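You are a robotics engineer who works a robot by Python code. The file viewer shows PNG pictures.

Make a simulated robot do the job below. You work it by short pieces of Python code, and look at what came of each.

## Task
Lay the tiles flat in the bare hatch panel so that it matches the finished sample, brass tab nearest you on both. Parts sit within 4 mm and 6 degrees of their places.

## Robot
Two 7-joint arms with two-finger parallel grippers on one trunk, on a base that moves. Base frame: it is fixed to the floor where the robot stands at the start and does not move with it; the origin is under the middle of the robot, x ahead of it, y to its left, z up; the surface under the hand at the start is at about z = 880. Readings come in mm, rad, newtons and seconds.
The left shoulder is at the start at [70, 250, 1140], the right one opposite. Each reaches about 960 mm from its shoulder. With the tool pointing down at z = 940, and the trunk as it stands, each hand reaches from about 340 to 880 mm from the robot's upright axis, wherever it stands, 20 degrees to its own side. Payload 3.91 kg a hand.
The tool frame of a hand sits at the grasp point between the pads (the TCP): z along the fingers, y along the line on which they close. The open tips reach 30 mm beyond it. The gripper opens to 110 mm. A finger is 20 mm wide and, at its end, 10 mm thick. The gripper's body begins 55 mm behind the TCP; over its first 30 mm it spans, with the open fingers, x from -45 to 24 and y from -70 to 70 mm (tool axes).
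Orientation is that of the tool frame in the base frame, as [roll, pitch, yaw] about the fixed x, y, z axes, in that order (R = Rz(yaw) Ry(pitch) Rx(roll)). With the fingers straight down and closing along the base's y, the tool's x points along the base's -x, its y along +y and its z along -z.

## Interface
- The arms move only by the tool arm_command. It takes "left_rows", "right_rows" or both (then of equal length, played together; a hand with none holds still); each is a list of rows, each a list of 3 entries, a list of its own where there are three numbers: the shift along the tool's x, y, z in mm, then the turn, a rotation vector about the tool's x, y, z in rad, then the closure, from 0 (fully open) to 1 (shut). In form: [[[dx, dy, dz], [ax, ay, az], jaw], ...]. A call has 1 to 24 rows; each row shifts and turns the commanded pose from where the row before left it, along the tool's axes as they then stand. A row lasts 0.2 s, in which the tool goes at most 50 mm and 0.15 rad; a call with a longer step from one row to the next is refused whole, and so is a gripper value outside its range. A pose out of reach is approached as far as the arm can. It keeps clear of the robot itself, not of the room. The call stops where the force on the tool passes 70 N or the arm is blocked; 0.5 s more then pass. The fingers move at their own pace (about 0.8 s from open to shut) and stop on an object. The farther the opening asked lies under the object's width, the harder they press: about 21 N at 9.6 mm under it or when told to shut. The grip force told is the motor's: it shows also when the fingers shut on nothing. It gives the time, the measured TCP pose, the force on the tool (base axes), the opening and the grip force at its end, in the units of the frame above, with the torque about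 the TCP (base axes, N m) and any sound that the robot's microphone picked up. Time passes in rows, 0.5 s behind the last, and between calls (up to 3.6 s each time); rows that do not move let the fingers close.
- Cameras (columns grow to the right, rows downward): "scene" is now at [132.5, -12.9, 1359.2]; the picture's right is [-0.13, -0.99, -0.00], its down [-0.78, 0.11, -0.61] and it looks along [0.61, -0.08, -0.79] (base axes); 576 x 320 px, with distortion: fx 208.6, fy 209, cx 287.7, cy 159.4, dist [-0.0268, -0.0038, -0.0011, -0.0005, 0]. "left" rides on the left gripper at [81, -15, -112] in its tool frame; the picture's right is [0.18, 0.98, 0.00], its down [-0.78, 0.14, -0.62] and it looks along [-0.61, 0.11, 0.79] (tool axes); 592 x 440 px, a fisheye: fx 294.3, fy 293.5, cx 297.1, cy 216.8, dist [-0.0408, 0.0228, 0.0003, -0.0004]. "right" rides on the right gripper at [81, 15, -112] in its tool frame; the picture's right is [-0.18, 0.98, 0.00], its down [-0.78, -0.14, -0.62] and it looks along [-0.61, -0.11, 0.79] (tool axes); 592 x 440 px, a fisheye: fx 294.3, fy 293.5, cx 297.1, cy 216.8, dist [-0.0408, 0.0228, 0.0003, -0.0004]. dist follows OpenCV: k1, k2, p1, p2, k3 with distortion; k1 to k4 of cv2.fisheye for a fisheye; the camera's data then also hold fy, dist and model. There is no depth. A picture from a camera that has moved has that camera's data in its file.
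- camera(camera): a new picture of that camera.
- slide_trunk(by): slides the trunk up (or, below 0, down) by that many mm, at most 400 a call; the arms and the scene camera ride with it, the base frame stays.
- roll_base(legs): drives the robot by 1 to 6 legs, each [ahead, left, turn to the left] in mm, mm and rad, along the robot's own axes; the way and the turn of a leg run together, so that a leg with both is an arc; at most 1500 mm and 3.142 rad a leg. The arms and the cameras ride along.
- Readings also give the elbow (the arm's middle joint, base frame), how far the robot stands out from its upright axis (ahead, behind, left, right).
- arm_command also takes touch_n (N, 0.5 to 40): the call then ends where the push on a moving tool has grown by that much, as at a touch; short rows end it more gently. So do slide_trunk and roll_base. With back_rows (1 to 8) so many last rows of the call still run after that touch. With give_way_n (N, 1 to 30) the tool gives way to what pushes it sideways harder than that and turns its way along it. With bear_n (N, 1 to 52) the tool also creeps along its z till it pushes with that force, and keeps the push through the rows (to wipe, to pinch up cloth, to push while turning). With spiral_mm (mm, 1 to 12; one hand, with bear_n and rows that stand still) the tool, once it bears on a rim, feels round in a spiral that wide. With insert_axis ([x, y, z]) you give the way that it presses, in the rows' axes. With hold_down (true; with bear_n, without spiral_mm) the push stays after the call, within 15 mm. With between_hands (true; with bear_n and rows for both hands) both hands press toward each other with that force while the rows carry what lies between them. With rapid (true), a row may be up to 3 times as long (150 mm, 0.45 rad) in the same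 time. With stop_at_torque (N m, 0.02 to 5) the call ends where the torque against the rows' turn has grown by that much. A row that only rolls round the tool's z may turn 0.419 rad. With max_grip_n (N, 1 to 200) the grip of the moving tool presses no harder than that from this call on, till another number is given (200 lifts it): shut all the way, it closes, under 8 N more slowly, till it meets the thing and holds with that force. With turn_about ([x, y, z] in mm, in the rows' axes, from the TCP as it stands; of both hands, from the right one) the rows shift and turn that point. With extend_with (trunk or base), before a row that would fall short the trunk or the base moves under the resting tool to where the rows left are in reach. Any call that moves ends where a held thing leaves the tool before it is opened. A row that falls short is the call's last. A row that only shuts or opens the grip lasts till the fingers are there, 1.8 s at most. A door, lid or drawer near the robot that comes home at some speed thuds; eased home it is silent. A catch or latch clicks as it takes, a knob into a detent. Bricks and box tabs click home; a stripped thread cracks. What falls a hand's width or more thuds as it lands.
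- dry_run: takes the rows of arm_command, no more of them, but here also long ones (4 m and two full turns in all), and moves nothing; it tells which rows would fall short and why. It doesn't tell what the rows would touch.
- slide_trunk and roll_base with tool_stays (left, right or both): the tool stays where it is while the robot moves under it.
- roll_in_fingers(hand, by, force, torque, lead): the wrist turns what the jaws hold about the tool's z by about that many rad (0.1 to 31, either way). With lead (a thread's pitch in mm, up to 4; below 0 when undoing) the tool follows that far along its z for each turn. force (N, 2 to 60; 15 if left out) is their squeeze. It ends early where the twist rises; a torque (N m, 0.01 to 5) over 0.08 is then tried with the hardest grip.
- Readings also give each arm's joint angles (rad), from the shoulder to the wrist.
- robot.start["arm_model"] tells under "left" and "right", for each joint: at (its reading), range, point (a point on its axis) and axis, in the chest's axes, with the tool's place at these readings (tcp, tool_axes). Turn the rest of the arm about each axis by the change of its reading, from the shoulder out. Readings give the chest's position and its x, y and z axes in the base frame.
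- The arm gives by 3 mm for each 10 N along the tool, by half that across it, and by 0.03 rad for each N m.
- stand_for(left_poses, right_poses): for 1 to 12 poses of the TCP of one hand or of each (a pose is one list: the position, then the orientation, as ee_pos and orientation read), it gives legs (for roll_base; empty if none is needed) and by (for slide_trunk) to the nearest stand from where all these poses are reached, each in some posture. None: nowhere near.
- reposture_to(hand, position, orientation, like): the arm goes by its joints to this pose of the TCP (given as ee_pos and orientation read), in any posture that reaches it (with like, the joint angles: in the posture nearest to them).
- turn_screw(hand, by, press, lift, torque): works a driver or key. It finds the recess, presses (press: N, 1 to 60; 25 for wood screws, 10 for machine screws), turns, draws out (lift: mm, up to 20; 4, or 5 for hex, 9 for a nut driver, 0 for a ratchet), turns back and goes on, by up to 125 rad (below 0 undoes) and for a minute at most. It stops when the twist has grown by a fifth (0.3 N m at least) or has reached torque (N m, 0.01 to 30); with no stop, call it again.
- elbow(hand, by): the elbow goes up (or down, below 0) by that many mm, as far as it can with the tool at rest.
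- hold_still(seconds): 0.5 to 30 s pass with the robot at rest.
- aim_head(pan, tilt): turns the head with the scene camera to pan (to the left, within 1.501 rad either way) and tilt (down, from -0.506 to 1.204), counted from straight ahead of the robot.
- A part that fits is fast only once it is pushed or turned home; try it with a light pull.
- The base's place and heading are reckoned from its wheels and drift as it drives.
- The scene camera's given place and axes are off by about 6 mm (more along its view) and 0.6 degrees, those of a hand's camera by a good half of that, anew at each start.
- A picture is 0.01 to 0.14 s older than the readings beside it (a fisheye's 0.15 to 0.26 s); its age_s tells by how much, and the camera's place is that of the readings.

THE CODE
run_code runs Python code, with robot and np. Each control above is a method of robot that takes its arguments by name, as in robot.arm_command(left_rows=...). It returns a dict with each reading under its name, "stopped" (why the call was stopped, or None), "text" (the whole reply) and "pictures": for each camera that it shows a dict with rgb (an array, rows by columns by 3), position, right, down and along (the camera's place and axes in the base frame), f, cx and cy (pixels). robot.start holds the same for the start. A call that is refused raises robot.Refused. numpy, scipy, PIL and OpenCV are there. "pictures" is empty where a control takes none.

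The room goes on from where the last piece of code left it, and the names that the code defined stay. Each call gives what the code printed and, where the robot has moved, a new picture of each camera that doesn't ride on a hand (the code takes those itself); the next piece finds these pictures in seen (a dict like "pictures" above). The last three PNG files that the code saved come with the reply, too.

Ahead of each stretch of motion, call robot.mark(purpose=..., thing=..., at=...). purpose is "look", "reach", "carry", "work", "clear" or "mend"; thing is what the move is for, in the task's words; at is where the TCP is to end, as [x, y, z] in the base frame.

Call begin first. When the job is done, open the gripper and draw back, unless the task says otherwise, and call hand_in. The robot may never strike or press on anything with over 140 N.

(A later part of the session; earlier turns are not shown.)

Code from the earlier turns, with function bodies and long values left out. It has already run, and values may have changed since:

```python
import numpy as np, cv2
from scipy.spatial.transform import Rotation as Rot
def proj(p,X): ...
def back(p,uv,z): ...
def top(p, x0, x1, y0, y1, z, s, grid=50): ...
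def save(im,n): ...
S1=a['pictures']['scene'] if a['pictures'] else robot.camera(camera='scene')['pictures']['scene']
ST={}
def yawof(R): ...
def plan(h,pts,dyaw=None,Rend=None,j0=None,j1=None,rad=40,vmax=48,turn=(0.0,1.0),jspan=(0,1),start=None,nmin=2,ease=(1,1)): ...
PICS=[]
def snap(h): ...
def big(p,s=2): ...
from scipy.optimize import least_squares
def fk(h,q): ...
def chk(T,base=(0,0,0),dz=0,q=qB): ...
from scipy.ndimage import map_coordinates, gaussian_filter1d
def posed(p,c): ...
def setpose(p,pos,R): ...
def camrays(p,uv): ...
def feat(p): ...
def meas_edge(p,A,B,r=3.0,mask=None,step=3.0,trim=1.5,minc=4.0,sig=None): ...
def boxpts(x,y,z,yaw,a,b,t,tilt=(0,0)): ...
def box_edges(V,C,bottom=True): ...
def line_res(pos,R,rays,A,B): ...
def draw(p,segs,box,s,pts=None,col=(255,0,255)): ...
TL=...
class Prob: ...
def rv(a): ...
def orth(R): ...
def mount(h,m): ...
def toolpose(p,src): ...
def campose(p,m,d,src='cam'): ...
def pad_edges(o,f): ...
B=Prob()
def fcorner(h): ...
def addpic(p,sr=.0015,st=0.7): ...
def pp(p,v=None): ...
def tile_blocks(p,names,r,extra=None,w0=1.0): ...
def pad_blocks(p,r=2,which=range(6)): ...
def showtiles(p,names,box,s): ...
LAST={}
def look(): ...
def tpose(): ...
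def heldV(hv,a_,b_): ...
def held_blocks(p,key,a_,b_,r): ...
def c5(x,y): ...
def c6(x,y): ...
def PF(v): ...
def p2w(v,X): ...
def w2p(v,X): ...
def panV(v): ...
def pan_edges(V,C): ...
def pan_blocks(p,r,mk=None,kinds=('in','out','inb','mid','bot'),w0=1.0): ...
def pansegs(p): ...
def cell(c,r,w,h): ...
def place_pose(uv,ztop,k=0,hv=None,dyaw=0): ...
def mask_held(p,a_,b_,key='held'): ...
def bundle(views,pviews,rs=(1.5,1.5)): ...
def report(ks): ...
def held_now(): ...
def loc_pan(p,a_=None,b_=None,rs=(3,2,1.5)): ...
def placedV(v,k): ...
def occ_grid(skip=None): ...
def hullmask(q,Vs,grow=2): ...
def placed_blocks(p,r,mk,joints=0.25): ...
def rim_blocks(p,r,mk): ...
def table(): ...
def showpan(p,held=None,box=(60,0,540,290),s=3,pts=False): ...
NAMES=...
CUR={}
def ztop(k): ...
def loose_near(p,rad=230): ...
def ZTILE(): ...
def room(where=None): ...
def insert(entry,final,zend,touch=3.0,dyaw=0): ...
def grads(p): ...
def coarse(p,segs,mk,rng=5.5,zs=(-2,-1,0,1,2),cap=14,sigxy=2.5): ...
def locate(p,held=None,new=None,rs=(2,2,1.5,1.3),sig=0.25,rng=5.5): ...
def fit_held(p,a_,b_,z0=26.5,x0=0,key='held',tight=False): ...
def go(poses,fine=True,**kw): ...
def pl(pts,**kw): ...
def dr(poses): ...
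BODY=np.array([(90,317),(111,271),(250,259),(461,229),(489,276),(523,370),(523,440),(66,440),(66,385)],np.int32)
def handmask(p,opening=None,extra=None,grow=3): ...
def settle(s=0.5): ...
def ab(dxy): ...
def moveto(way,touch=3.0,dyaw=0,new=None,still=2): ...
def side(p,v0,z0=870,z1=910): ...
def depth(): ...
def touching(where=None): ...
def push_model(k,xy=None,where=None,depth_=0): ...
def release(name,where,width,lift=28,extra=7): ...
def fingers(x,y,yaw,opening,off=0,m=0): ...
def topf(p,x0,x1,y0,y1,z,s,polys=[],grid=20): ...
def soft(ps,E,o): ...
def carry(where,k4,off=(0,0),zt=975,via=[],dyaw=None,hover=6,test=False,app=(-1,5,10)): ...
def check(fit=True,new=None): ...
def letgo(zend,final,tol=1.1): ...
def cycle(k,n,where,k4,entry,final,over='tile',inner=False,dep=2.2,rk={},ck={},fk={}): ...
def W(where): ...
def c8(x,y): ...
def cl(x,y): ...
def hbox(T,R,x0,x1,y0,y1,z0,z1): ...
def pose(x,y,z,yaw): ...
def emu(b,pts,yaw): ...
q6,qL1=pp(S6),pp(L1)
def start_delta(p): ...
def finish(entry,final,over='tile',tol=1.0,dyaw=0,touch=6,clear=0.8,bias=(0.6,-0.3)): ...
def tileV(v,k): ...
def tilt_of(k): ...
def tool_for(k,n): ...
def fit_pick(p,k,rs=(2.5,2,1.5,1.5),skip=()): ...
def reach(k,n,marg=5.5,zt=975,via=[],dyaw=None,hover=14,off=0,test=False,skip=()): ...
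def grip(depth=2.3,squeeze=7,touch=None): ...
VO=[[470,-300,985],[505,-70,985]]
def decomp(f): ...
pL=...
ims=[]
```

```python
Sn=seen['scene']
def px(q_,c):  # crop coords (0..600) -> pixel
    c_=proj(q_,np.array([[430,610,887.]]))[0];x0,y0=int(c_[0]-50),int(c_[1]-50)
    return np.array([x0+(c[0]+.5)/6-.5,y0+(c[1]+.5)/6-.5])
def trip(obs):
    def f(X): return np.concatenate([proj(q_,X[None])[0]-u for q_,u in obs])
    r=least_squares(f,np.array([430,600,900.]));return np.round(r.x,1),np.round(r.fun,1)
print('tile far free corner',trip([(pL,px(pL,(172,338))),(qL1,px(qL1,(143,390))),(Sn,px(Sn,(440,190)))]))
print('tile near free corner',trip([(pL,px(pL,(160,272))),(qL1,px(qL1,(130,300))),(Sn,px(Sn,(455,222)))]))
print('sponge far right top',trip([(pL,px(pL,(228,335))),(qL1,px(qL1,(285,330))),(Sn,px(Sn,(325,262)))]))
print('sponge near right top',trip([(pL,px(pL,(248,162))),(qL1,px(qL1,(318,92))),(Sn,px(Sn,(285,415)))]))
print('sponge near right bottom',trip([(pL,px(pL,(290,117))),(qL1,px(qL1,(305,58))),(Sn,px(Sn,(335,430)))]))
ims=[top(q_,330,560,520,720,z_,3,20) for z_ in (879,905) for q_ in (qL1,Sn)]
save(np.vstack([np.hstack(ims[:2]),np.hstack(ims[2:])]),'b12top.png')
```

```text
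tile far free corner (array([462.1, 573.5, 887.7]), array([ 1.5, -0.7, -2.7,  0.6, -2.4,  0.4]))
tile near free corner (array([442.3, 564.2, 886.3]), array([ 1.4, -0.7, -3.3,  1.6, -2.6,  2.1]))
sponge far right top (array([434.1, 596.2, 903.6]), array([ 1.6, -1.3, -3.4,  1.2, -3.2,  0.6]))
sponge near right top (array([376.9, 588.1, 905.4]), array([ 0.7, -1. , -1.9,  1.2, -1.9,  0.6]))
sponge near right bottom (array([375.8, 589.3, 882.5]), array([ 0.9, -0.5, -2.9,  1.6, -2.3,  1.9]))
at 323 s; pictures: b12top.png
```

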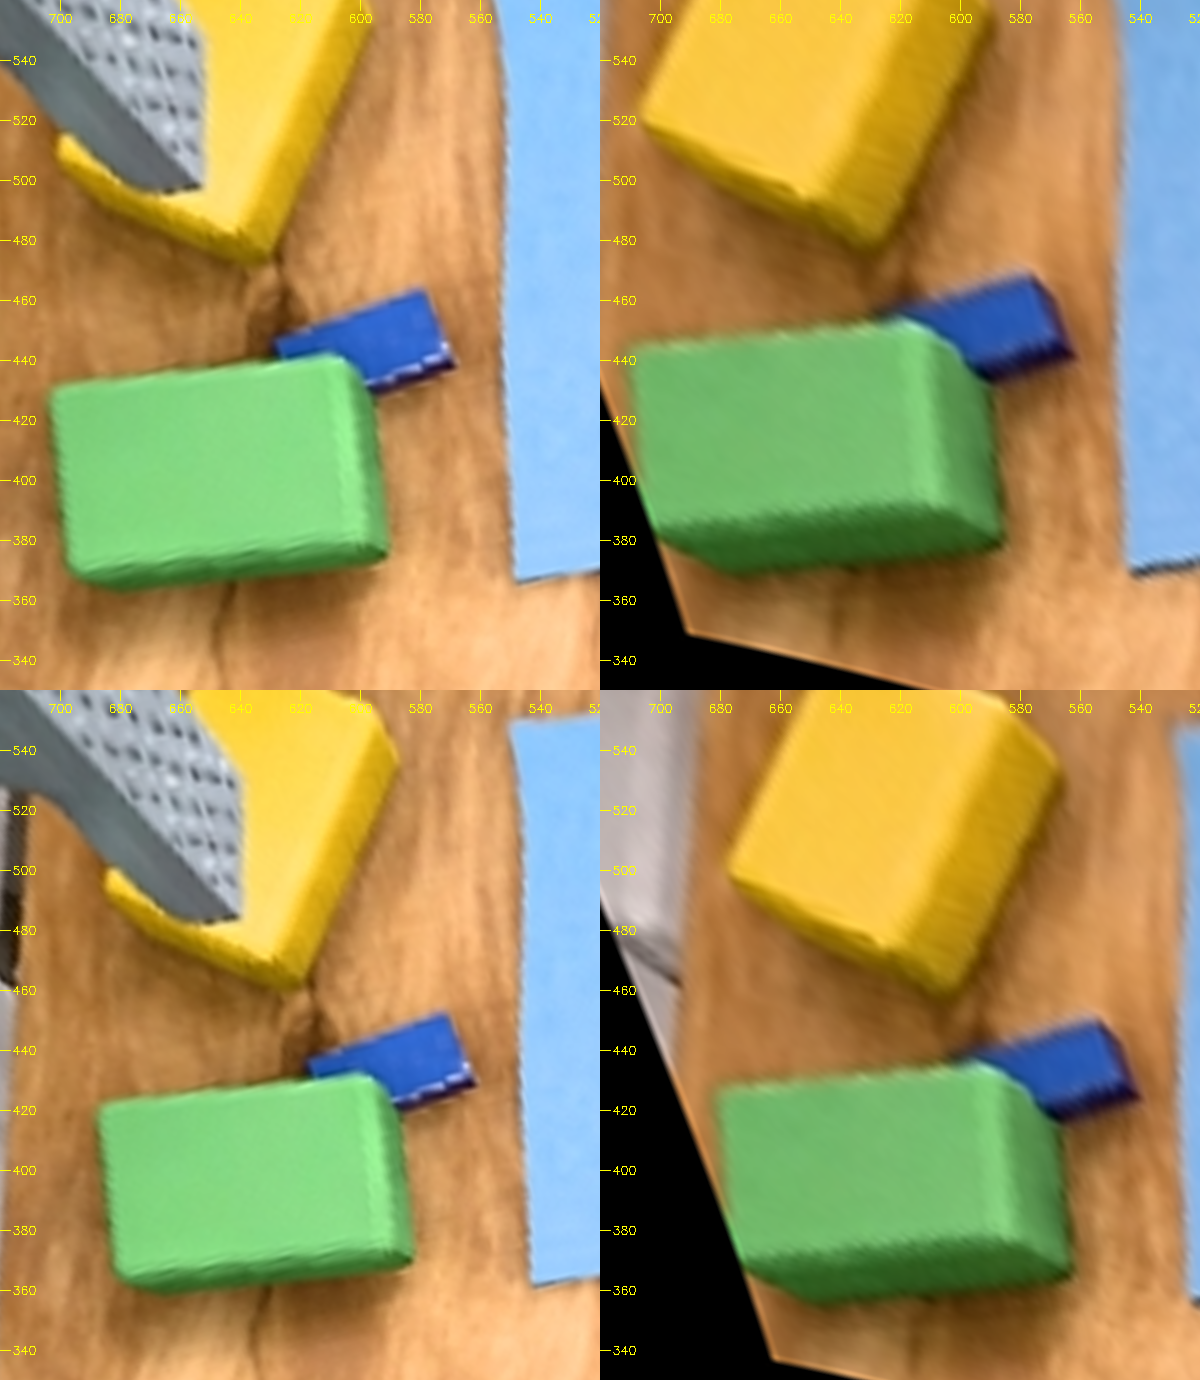

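```python
print(BODY)
pR=look() if False else LAST['p']
q_=pp(pR)
save(cv2.resize(pR['rgb'],None,fx=2,fy=2,interpolation=cv2.INTER_CUBIC),'right_now.png')
save(top(q_,250,560,-830,-560,879,3.5,20),'washer_top.png')
print(room((7,5,1,2)))
print(place_pose(cell(7,5,1,2),ZTILE(),0))
print(ST['right_elbow'],ST['right_joint angles'])
```

```text
[[ 90 317]
 [111 271]
 [250 259]
 [461 229]
 [489 276]
 [523 370]
 [523 440]
 [ 66 440]
 [ 66 385]]
  room u -2.29..0.63  v -2.57..0.63
(array([-2.29483936, -2.57344748]), array([0.63328274, 0.63328274]))
(array([ 408.74648325, -681.61357488,  928.4196972 ]), array([[-0.94943664,  0.31395872,  0.        ],
       [ 0.31395872,  0.94943664,  0.        ],
       [ 0.        ,  0.        , -1.        ]]))
[112.1, -435.0, 1176.1] [1.393, 2.115, -1.524, 1.229, 1.691, -1.503, -0.18]
at 323 s; pictures: right_now.png, washer_top.png
```

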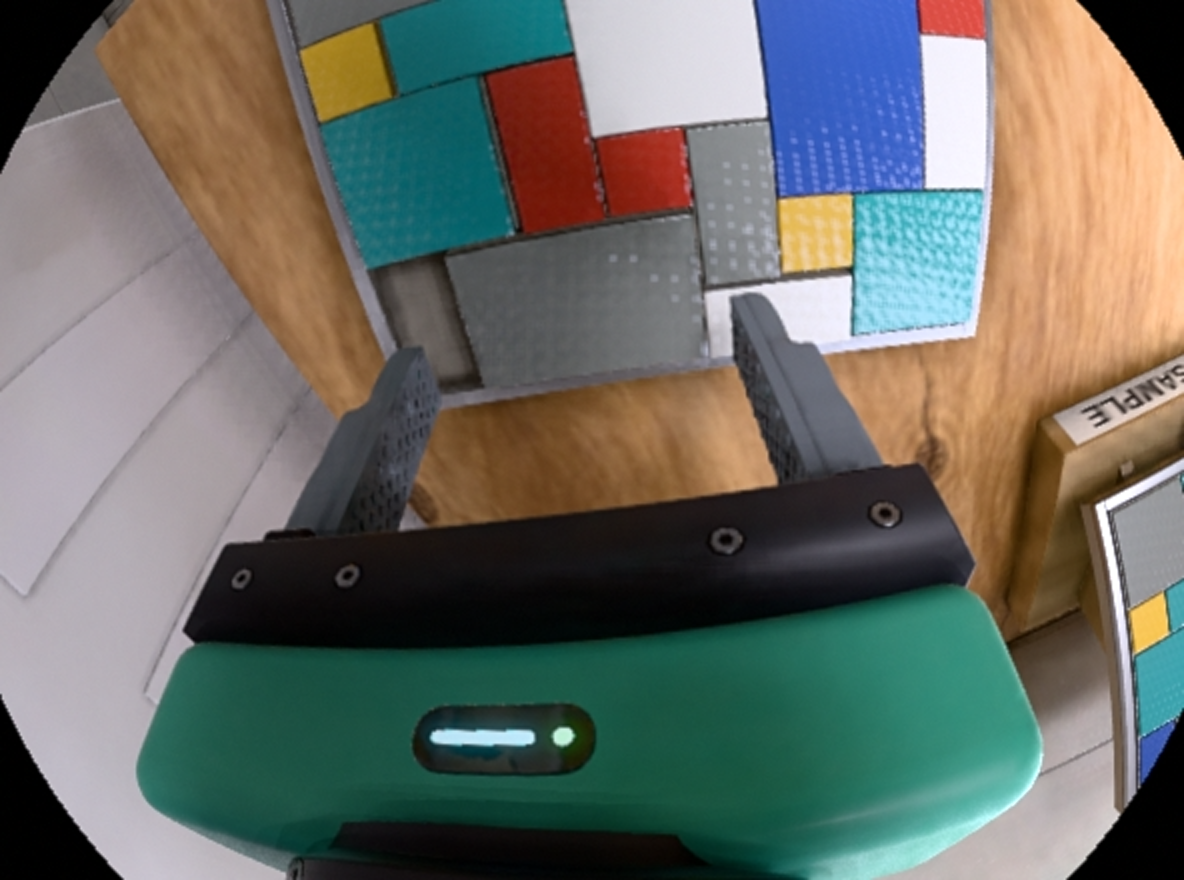

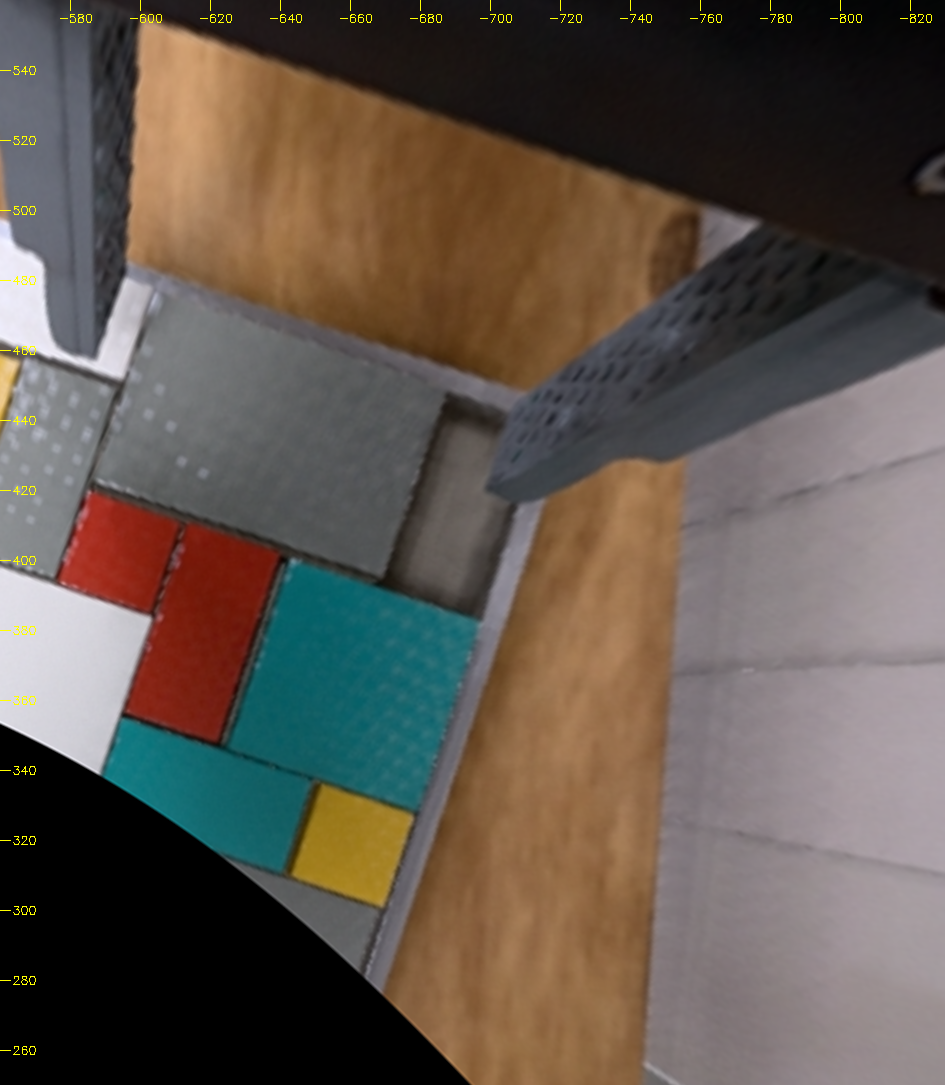

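```python
c_=[p_ for p_ in PICS if p_['cam']=='right' and p_['tcp'][1]<-500]
for p_ in c_[::3]: print(p_['id'],np.round(p_['tcp']),round(yawof(p_['Rt']),2),end=' | ')
print(LAST['p']['id'])
```

```text
19 [ 333. -516.  945.] -0.33 | 22 [ 327. -520.  928.] -0.33 | 33 [ 315. -554.  932.] 1.25 | 36 [ 315. -556.  930.] 1.25 | 39 [ 315. -555.  958.] 1.25 | 44 [ 305. -591.  930.] 1.25 | 47 [ 303. -593.  957.] 1.25 | 66 [ 394. -523.  961.] -0.32 | 71 [ 366. -569.  964.] -0.32 | 76 [ 462. -520.  959.] -0.32 | 82 [ 438. -553.  963.] -0.32 | 87 [ 418. -573.  960.] -0.32 | 92 [ 399. -594.  933.] -0.32 | 98 [ 295. -631.  942.] -1.89 | 103 [ 339. -621.  943.] -1.89 | 108 [ 324. -656.  944.] -0.32 | 111 [ 323. -653.  963.] -0.32 | 116 [ 375. -617.  962.] -0.32 | 121 [ 362. -654.  964.] -0.32 | 126 [ 458. -576.  935.] 1.25 | 131 [ 425. -633.  934.] -0.33 | 132
at 323 s; pictures: none, as the robot has not moved
```

```python
ids=[132,121,111,103,98,116]
ims=[]
for i_ in ids:
    im_=PICS[i_]['rgb'].copy()
    cv2.putText(im_,str(i_),(270,430),0,0.8,(255,255,0),2);ims.append(im_)
save(np.vstack([np.hstack(ims[:2]),np.hstack(ims[2:4]),np.hstack(ims[4:])]),'wash.png')
```

```text
at 323 s; pictures: wash.png
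```

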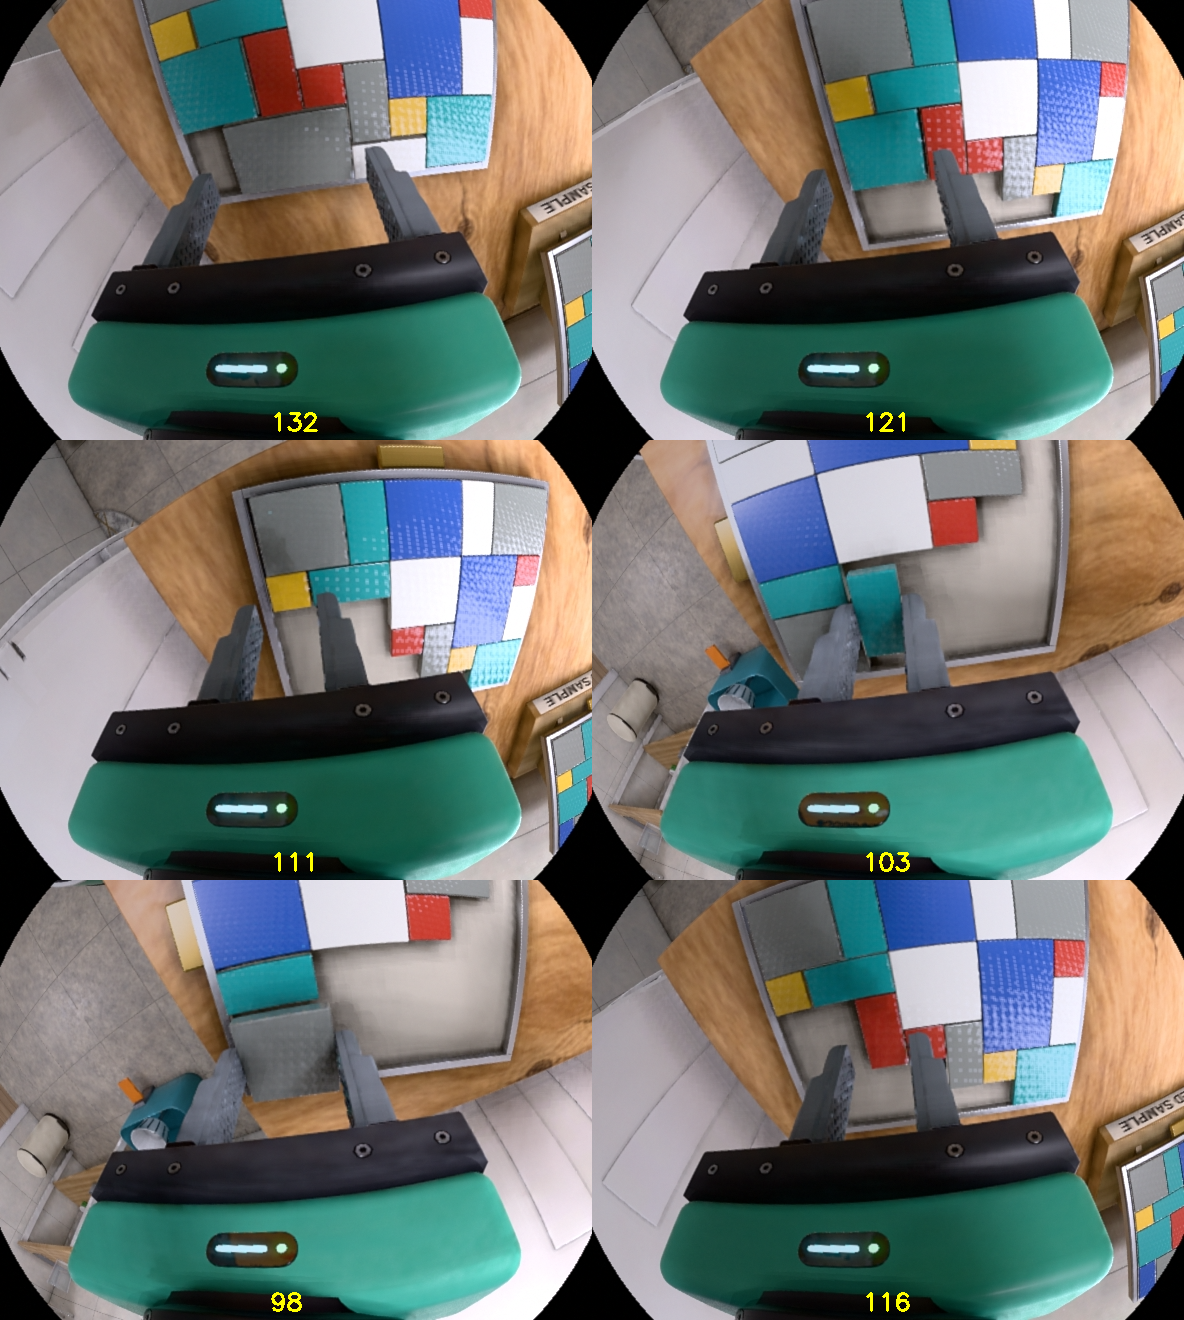

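```python
def trq(obs,x0=(400,-770,1050)):
    qs=[(pp(PICS[i_]),np.array(u,float)) for i_,u in obs]
    f=lambda X: np.concatenate([proj(q_,X[None])[0]-u for q_,u in qs])
    r=least_squares(f,np.array(x0,float));return np.round(r.x,1),np.round(r.fun,1)
print('rib1 far top',trq([(132,(13,297)),(116,(68,344)),(98,(555,367))]))
print('rib1 far top',trq([(132,(13,297)),(116,(68,344))]))
print('rib1 near top',trq([(121,(41,307)),(116,(11,303))]))
print('rib2 near top',trq([(132,(74,347)),(103,(555,372))]))
print('rib2 near top',trq([(132,(74,347)),(98,(555,367))]))
print('rib1 far top',trq([(132,(13,297)),(116,(68,344)),(103,(555,372))]))
ims=[]
for i_,c in [(132,(13,297)),(132,(74,347)),(116,(68,344)),(116,(11,303)),(121,(41,307)),(98,(555,367)),(103,(555,372)),(111,(41,307))]:
    pad=cv2.copyMakeBorder(PICS[i_]['rgb'],60,60,60,60,cv2.BORDER_CONSTANT)
    w_=pad[c[1]+60-30:c[1]+60+30,c[0]+60-30:c[0]+60+30].astype(float)
    w_=np.clip((w_-np.median(w_))*3+140,0,255).astype(np.uint8)
    w_=cv2.resize(w_,None,fx=5,fy=5,interpolation=cv2.INTER_CUBIC);cv2.circle(w_,(152,152),8,(255,0,0),1);ims.append(w_)
save(np.vstack([np.hstack(ims[:4]),np.hstack(ims[4:])]),'ribs.png')
```

```text
rib1 far top (array([ 387. , -792. , 1010.9]), array([ 22.8,  12.1,  15.7,   7.9, -43.1,  13.9]))
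rib1 far top (array([ 369.4, -780.3, 1017.4]), array([ 1.1, -1. , -1.1,  1.3]))
rib1 near top (array([ 320.9, -772.1, 1020.6]), array([ 0. , -0.1, -0. ,  0.2]))
rib2 near top (array([  752.6, -1738.4,   818.2]), array([  2.6,  17.8, -18.3,  -9.4]))
rib2 near top (array([ 423.3, -794.6, 1015.7]), array([-0.4,  0. ,  0.3, -0.3]))
rib1 far top (array([ 1039. , -3667.9,   307.5]), array([ 37.4,  40.7, -13.9,  -3.9, -49.4,  -6.9]))
at 323 s; pictures: ribs.png
```

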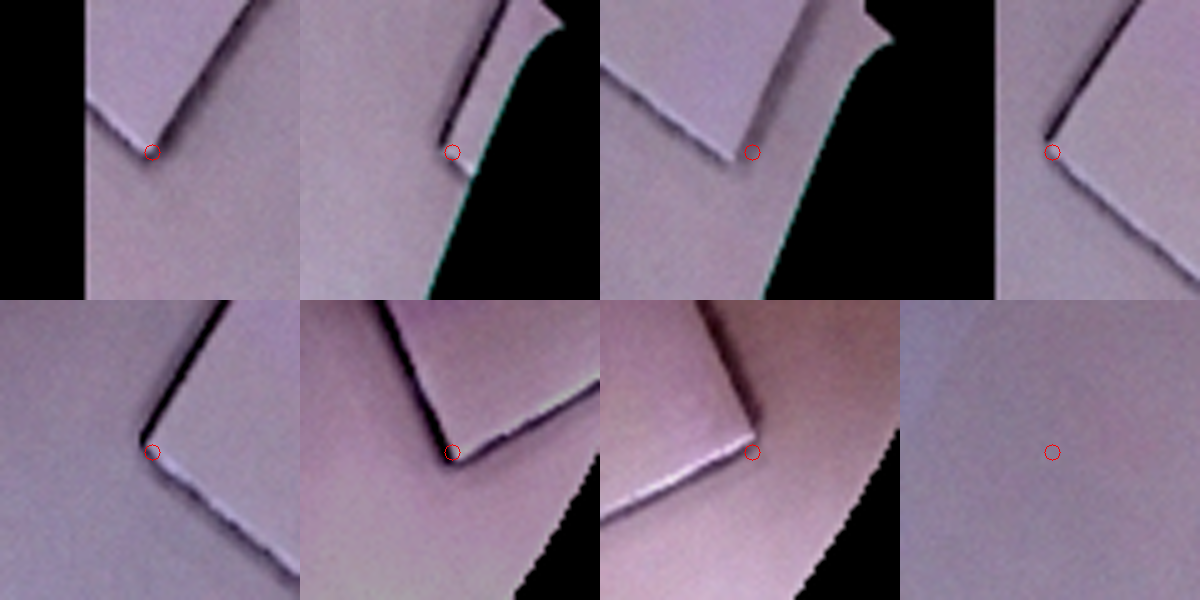

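```python
print('rib1 far top',trq([(132,(13,298)),(116,(64.6,346))]))
print('rib1 near top',trq([(121,(39.2,304.8)),(116,(10,300.8))]))
print('rib2 near top',trq([(132,(72,346)),(98,(554.8,369.5))]))
# the rays of one corner, met with z=1018
for i_,u in [(132,(13,298)),(116,(64.6,346)),(121,(39.2,304.8)),(116,(10,300.8)),(132,(72,346)),(98,(554.8,369.5)),(103,(555.5,369))]:
    print(i_,np.round(back(pp(PICS[i_]),np.array([u],float),1018),1) if True else 0, np.round(pp(PICS[i_])['position']))
```

```text
rib1 far top (array([ 369.8, -786.5, 1017.2]), array([-0. ,  0. ,  0. , -0.1]))
rib1 near top (array([ 319.8, -775.1, 1019.2]), array([ 0. , -0.3, -0. ,  0.3]))
rib2 near top (array([ 418. , -782.4, 1019.3]), array([-0.5,  0. ,  0.3, -0.4]))
132 [[ 369.6 -783.4 1018. ]] [ 360. -588. 1071.]
116 [[ 369.  -783.5 1018. ]] [ 310. -571. 1071.]
121 [[ 320.4 -779.4 1018. ]] [ 297. -610. 1072.]
116 [[ 319.9 -779.1 1018. ]] [ 310. -571. 1071.]
132 [[ 419.5 -786.4 1018. ]] [ 360. -588. 1071.]
98 [[ 421.1 -791.9 1018. ]] [ 339. -562. 1052.]
103 [[ 467.8 -790.1 1018. ]] [ 381. -553. 1053.]
at 323 s; pictures: none, as the robot has not moved
```

```python
print('jug base',np.round(back(Sn,np.array([[128,163],[112,170],[145,160.]]),880)),'handle top',np.round(back(Sn,np.array([[145,125.],[153,145]]),1000)),np.round(back(Sn,np.array([[145,125.],[153,145]]),940)))
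print(TL['B12'],B.v['B12'],ztop('B12'))
reach('B12',2,marg=6,zt=985,via=VO,hover=26,off=-13,test=True)
print(CUR, yawof(tool_for('B12',2)))
x,y=B.v['B12'][:2];yw=yawof(tool_for('B12',2))
im=top(qL1,330,560,520,720,887,4,20)
for P_ in fingers(x,y,yw,37,off=-13): cv2.polylines(im,[np.round(np.c_[(720-P_[:,1])*4,(560-P_[:,0])*4]).astype(np.int32)],True,(255,0,255),1,cv2.LINE_AA)
save(im,'plan.png')
```

```text
jug base [[734. 479. 880.]
 [719. 524. 880.]
 [729. 426. 880.]] handle top [[ 740.  374. 1000.]
 [ 634.  344. 1000.]] [[841. 409. 940.]
 [717. 375. 940.]]
(443, 593, -1.2566370614359172, 2, 1, 'c') [440.72177364 595.39128588  -0.01577018  -1.22991461] 887.268246479213
32 every row is in reach
{'k': 'B12', 'n': 2, 'a': 2, 'b': 1, 'w': 25, 'open': 37, 'off': -13, 'J': 0.36363636363636365, 'h0': array([-1.82137883, -0.07086158, 27.21336099,  0.00146893, -0.00745227]), 'where': (4, 5, 3, 2), 'k4': 0, 'inner': False} 1.9116780422286588
at 323 s; pictures: scene, plan.png
```

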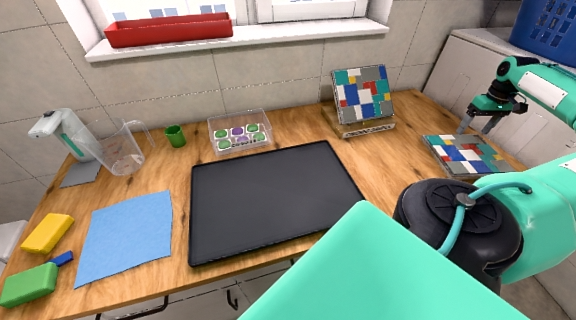

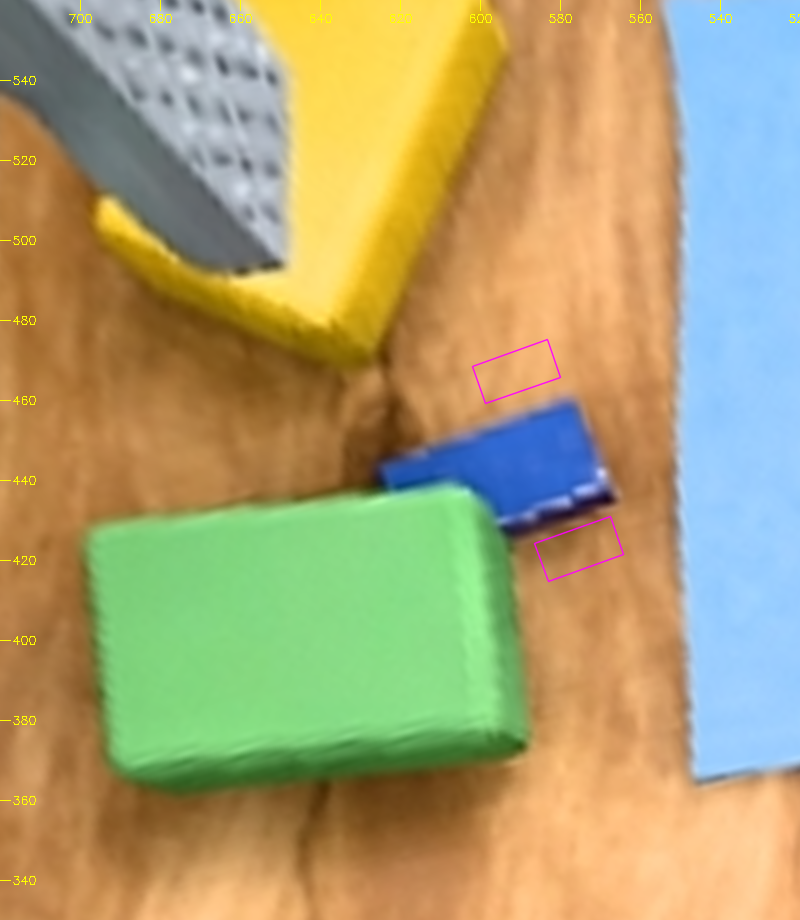

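```python
ok=reach('B12',2,marg=6,zt=985,via=VO,hover=26,off=-13)
print(ok,B.v['B12'],ztop('B12'))
p=LAST['p']
save(cv2.resize(p['rgb'],None,fx=2,fy=2,interpolation=cv2.INTER_CUBIC),'right_now.png')
```

```text
t 331.5 rows 32 at [447.6 583.1 943.4] err [ 2.5 -0.1  0.3] [-4 -3 -7] F [0.0, -0.7, 0.0] open 37.3 grip 0.0 q [ 1.5  -0.24 -1.47  1.07  1.44 -1.64 -0.22] elb [ 463.  208. 1113.]
  pick score 15.7 15.0 n 61 med 0.21 [ 0.0017  0.0006  0.0018  0.7107  3.0369 -0.294 ] sd z 1.12 tile moved [-0.019 -0.813  0.     0.025] own pts 60 med 0.19
False [440.70272338 594.57827192  -0.01566167  -1.20516056] 887.2683549911686
at 332 s; pictures: scene, pick.png, right_now.png
```

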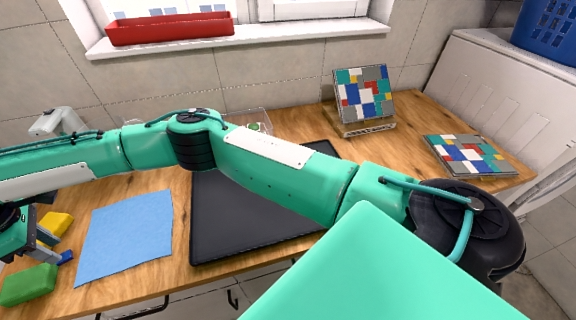

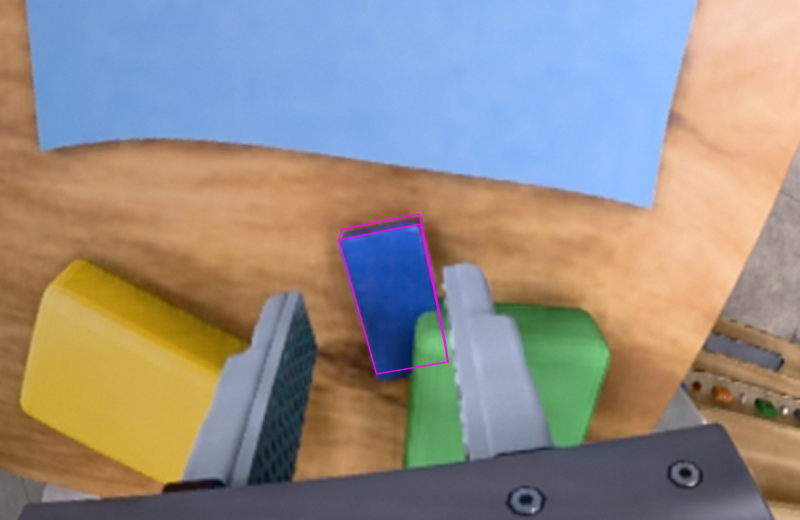

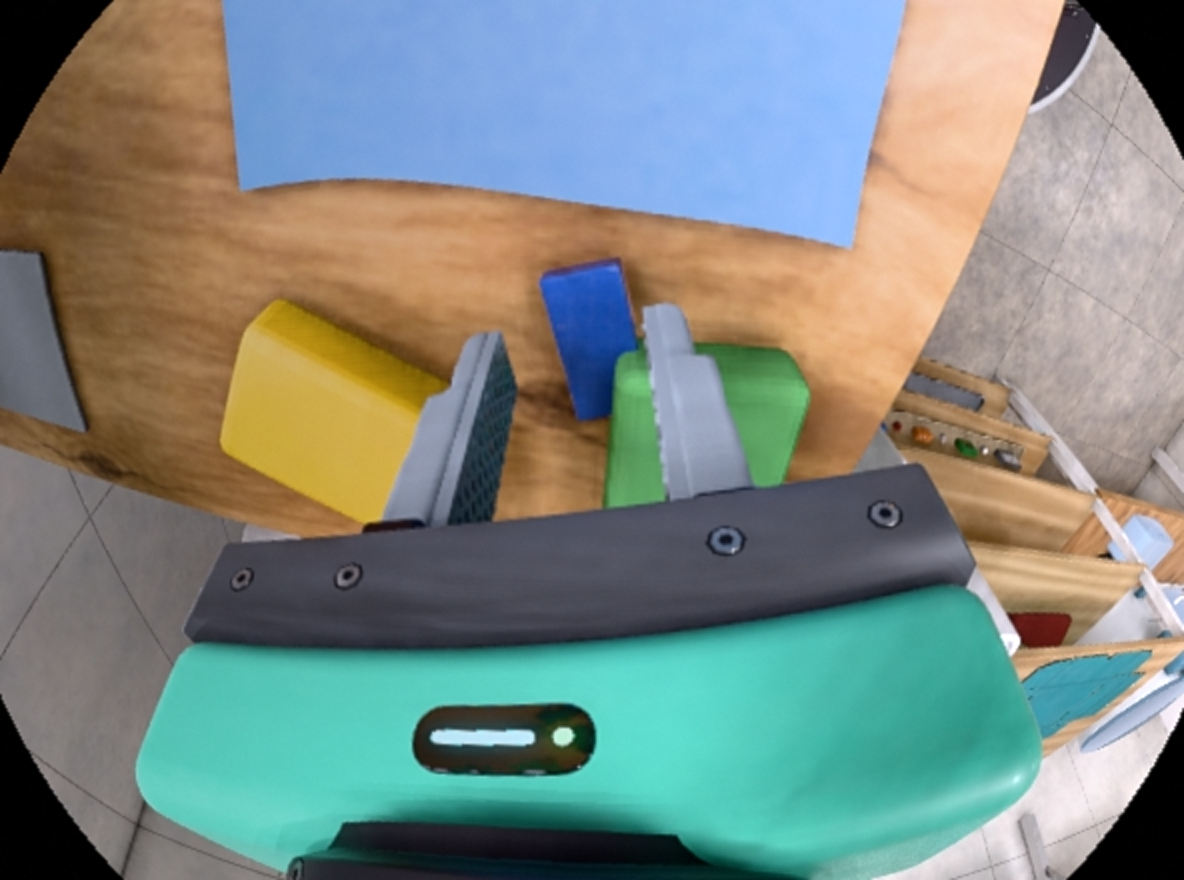

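```python
p=LAST['p'];q=pp(p)
print(tpose()[0],p['tcp'])
im=p['rgb'][115:225,255:365].astype(float)
im=np.clip(255*(im/255)**0.7,0,255).astype(np.uint8)
im=cv2.resize(im,None,fx=9,fy=9,interpolation=cv2.INTER_CUBIC)
im2=im.copy()
V=tileV(B.v,'B12')
for i,j,kind in box_edges(V,q['position']):
    w_=(proj(q,np.linspace(V[i],V[j],8))-[255,115]+.5)*9-.5;cv2.polylines(im2,[np.round(w_*8).astype(np.int32)],False,(0,255,0),1,cv2.LINE_AA,3)
save(im,'z1.png');save(im2,'z2.png');print(np.round(V,1))
```

```text
[447.60305113 583.3485141  943.38904228] [446.3 581.8 943.1]
[[461.5 575.2 887.3]
 [443.3 622.8 887.3]
 [419.9 613.9 887.3]
 [438.2 566.3 887.3]
 [461.5 575.2 878.1]
 [443.3 622.8 878.1]
 [419.9 613.9 878.1]
 [438.2 566.3 878.1]]
at 332 s; pictures: z1.png, z2.png
```

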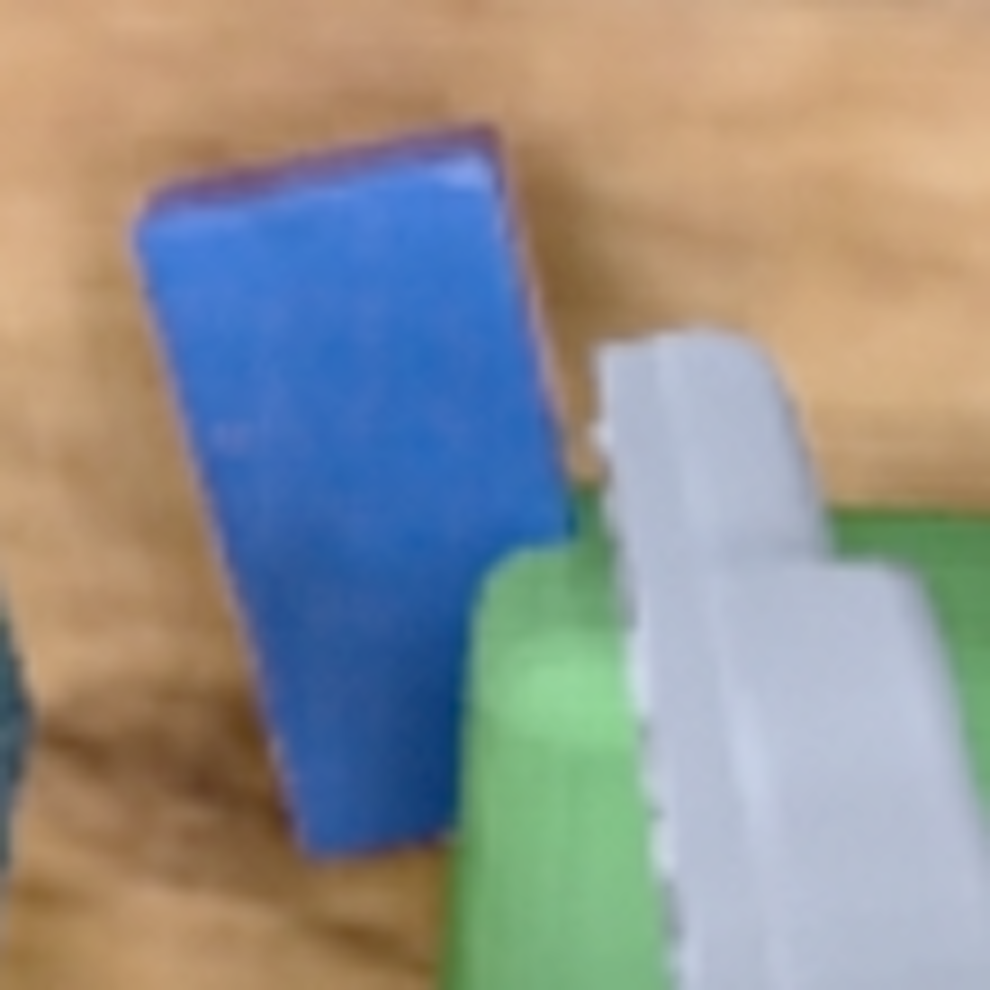

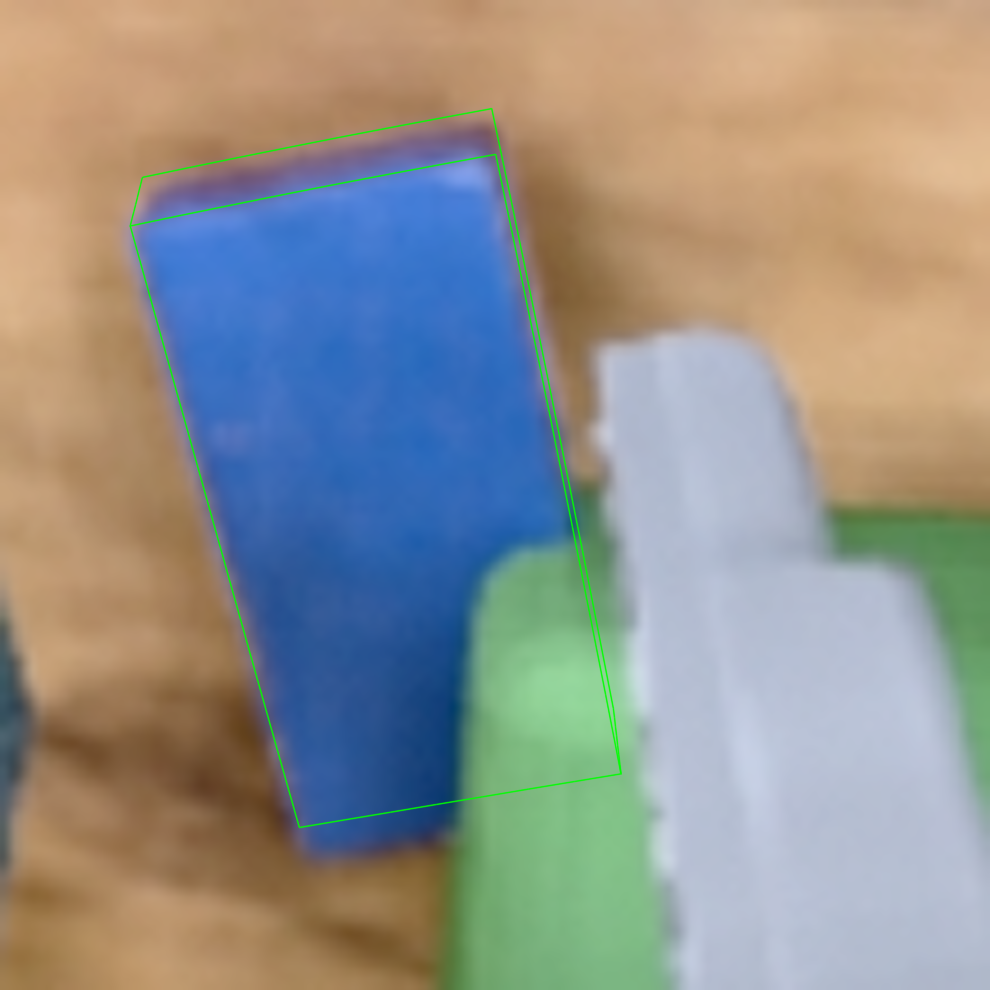

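```python
rgb=p['rgb'].astype(float)
chb=rgb[...,2]-rgb[...,0]   # blue minus red
def edge_pts(img,a,b,n=12,rng=2.5,sign=0):
    a=(np.array(a,float)+.5)/9-.5+[255,115];b=(np.array(b,float)+.5)/9-.5+[255,115]
    d=(b-a)/np.linalg.norm(b-a);nn=np.array([-d[1],d[0]]);out=[]
    for t in np.linspace(0.1,0.9,n):
        c=a+(b-a)*t;s=np.arange(-rng-1,rng+1.01,0.1)
        prof=np.mean([map_coordinates(img,[(c+d*k_)[1]+s*nn[1],(c+d*k_)[0]+s*nn[0]],order=3) for k_ in(-1,0,1)],0)
        g=np.gradient(gaussian_filter1d(prof,4));g=np.abs(g) if sign==0 else g*sign
        g[np.abs(s)>rng]=0;out.append(c+nn*s[np.argmax(g)])
    return np.array(out)
lum=rgb@[0.3,0.59,0.11]
E_={'farlong':edge_pts(rgb[...,0],(133,235),(303,855),20),'cover':edge_pts(rgb[...,0],(305,862),(445,838),8),
    'nearlong':edge_pts(rgb[...,0],(500,170),(565,480),14),'freebot':edge_pts(lum,(152,190),(495,122),14,1.5),'freetop':edge_pts(rgb[...,2],(140,218),(490,150),14,1.5)}
def Vt(x):
    R_=Rot.from_euler('xyz',[x[4],x[5],x[3]]).as_matrix()
    return np.array([[sx*25.5,sy*12.5,z_] for z_ in(0,-9.2) for sx,sy in((1,1),(-1,1),(-1,-1),(1,-1))])@R_.T+x[:3]
x0=np.array([440.7,594.6,887.3,-1.205,0,0]);print(np.round(Vt(x0),1))
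idx={'farlong':(0,1),'cover':(1,2),'nearlong':(7,6),'freebot':(4,7),'freetop':(0,3)}
def res(x,fix=False):
    V=Vt(x);r=[]
    for k_,P_ in E_.items():
        i,j=idx[k_];L_=proj(q,np.linspace(V[i],V[j],30))
        for pt in P_:
            m=min(np.argmin(np.linalg.norm(L_-pt,axis=1)),28);d=L_[m+1]-L_[m];d/=np.linalg.norm(d)
            r.append((pt-L_[m])@[-d[1],d[0]])
    return np.r_[r,x[4]*(1000 if fix else 8),x[5]*(1000 if fix else 0.1)]
for fix in(True,False):
    s_=least_squares(res,x0,args=(fix,),x_scale=[1,1,1,.02,.02,.02]);print(np.round(s_.x,3),'rms',np.sqrt(np.mean(s_.fun**2)).round(3));print(np.round(Vt(s_.x),1))
    print('sd',np.round(np.sqrt(np.diag(np.linalg.inv(s_.jac.T@s_.jac)))*0.3,3))
im2=im.copy()
for k_,P_ in E_.items():
    for pt in P_: cv2.circle(im2,tuple(np.round((pt-[255,115]+.5)*9-.5).astype(int)),3,(255,0,0),-1)
V=Vt(s_.x)
for i,j in [(0,1),(1,2),(2,3),(3,0),(4,7),(7,6),(0,4),(3,7)]:
    w_=(proj(q,np.linspace(V[i],V[j],8))-[255,115]+.5)*9-.5;cv2.polylines(im2,[np.round(w_*8).astype(np.int32)],False,(0,255,0),1,cv2.LINE_AA,3)
save(im2,'z2.png')
pL2=snap('left');pS2=seen['scene']
ims=[]
for q_ in [pL2,qL1,Sn,pS2]:
    c_=proj(q_,np.array([[440,595,887.]]))[0]
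    x0_,y0_=int(c_[0]-25),int(c_[1]-25)
    pad=cv2.copyMakeBorder(q_['rgb'],100,100,100,100,cv2.BORDER_CONSTANT)
    ims.append(cv2.resize(pad[y0_+100:y0_+150,x0_+100:x0_+150],None,fx=11,fy=11,interpolation=cv2.INTER_CUBIC))
save(np.vstack([np.hstack(ims[:2]),np.hstack(ims[2:])]),'b12views.png')
```

```text
[[461.5 575.3 887.3]
 [443.3 622.9 887.3]
 [419.9 613.9 887.3]
 [438.1 566.3 887.3]
 [461.5 575.3 878.1]
 [443.3 622.9 878.1]
 [419.9 613.9 878.1]
 [438.1 566.3 878.1]]
[440.413 593.102 892.211  -1.167   0.      0.   ] rms 1.015
[[461.9 574.6 892.2]
 [441.9 621.5 892.2]
 [418.9 611.6 892.2]
 [438.9 564.7 892.2]
 [461.9 574.6 883. ]
 [441.9 621.5 883. ]
 [418.9 611.6 883. ]
 [438.9 564.7 883. ]]
sd [0.036 0.11  0.238 0.003 0.    0.   ]
[440.156 595.071 887.663  -1.173   0.044   0.125] rms 0.405
[[461.5 576.5 885. ]
 [441.9 623.2 891.4]
 [418.8 613.6 890.3]
 [438.4 567.  883.9]
 [461.4 577.7 875.9]
 [441.8 624.4 882.3]
 [418.7 614.8 881.2]
 [438.4 568.2 874.8]]
sd [0.052 0.172 0.361 0.003 0.011 0.007]
at 332 s; pictures: z2.png, b12views.png
```

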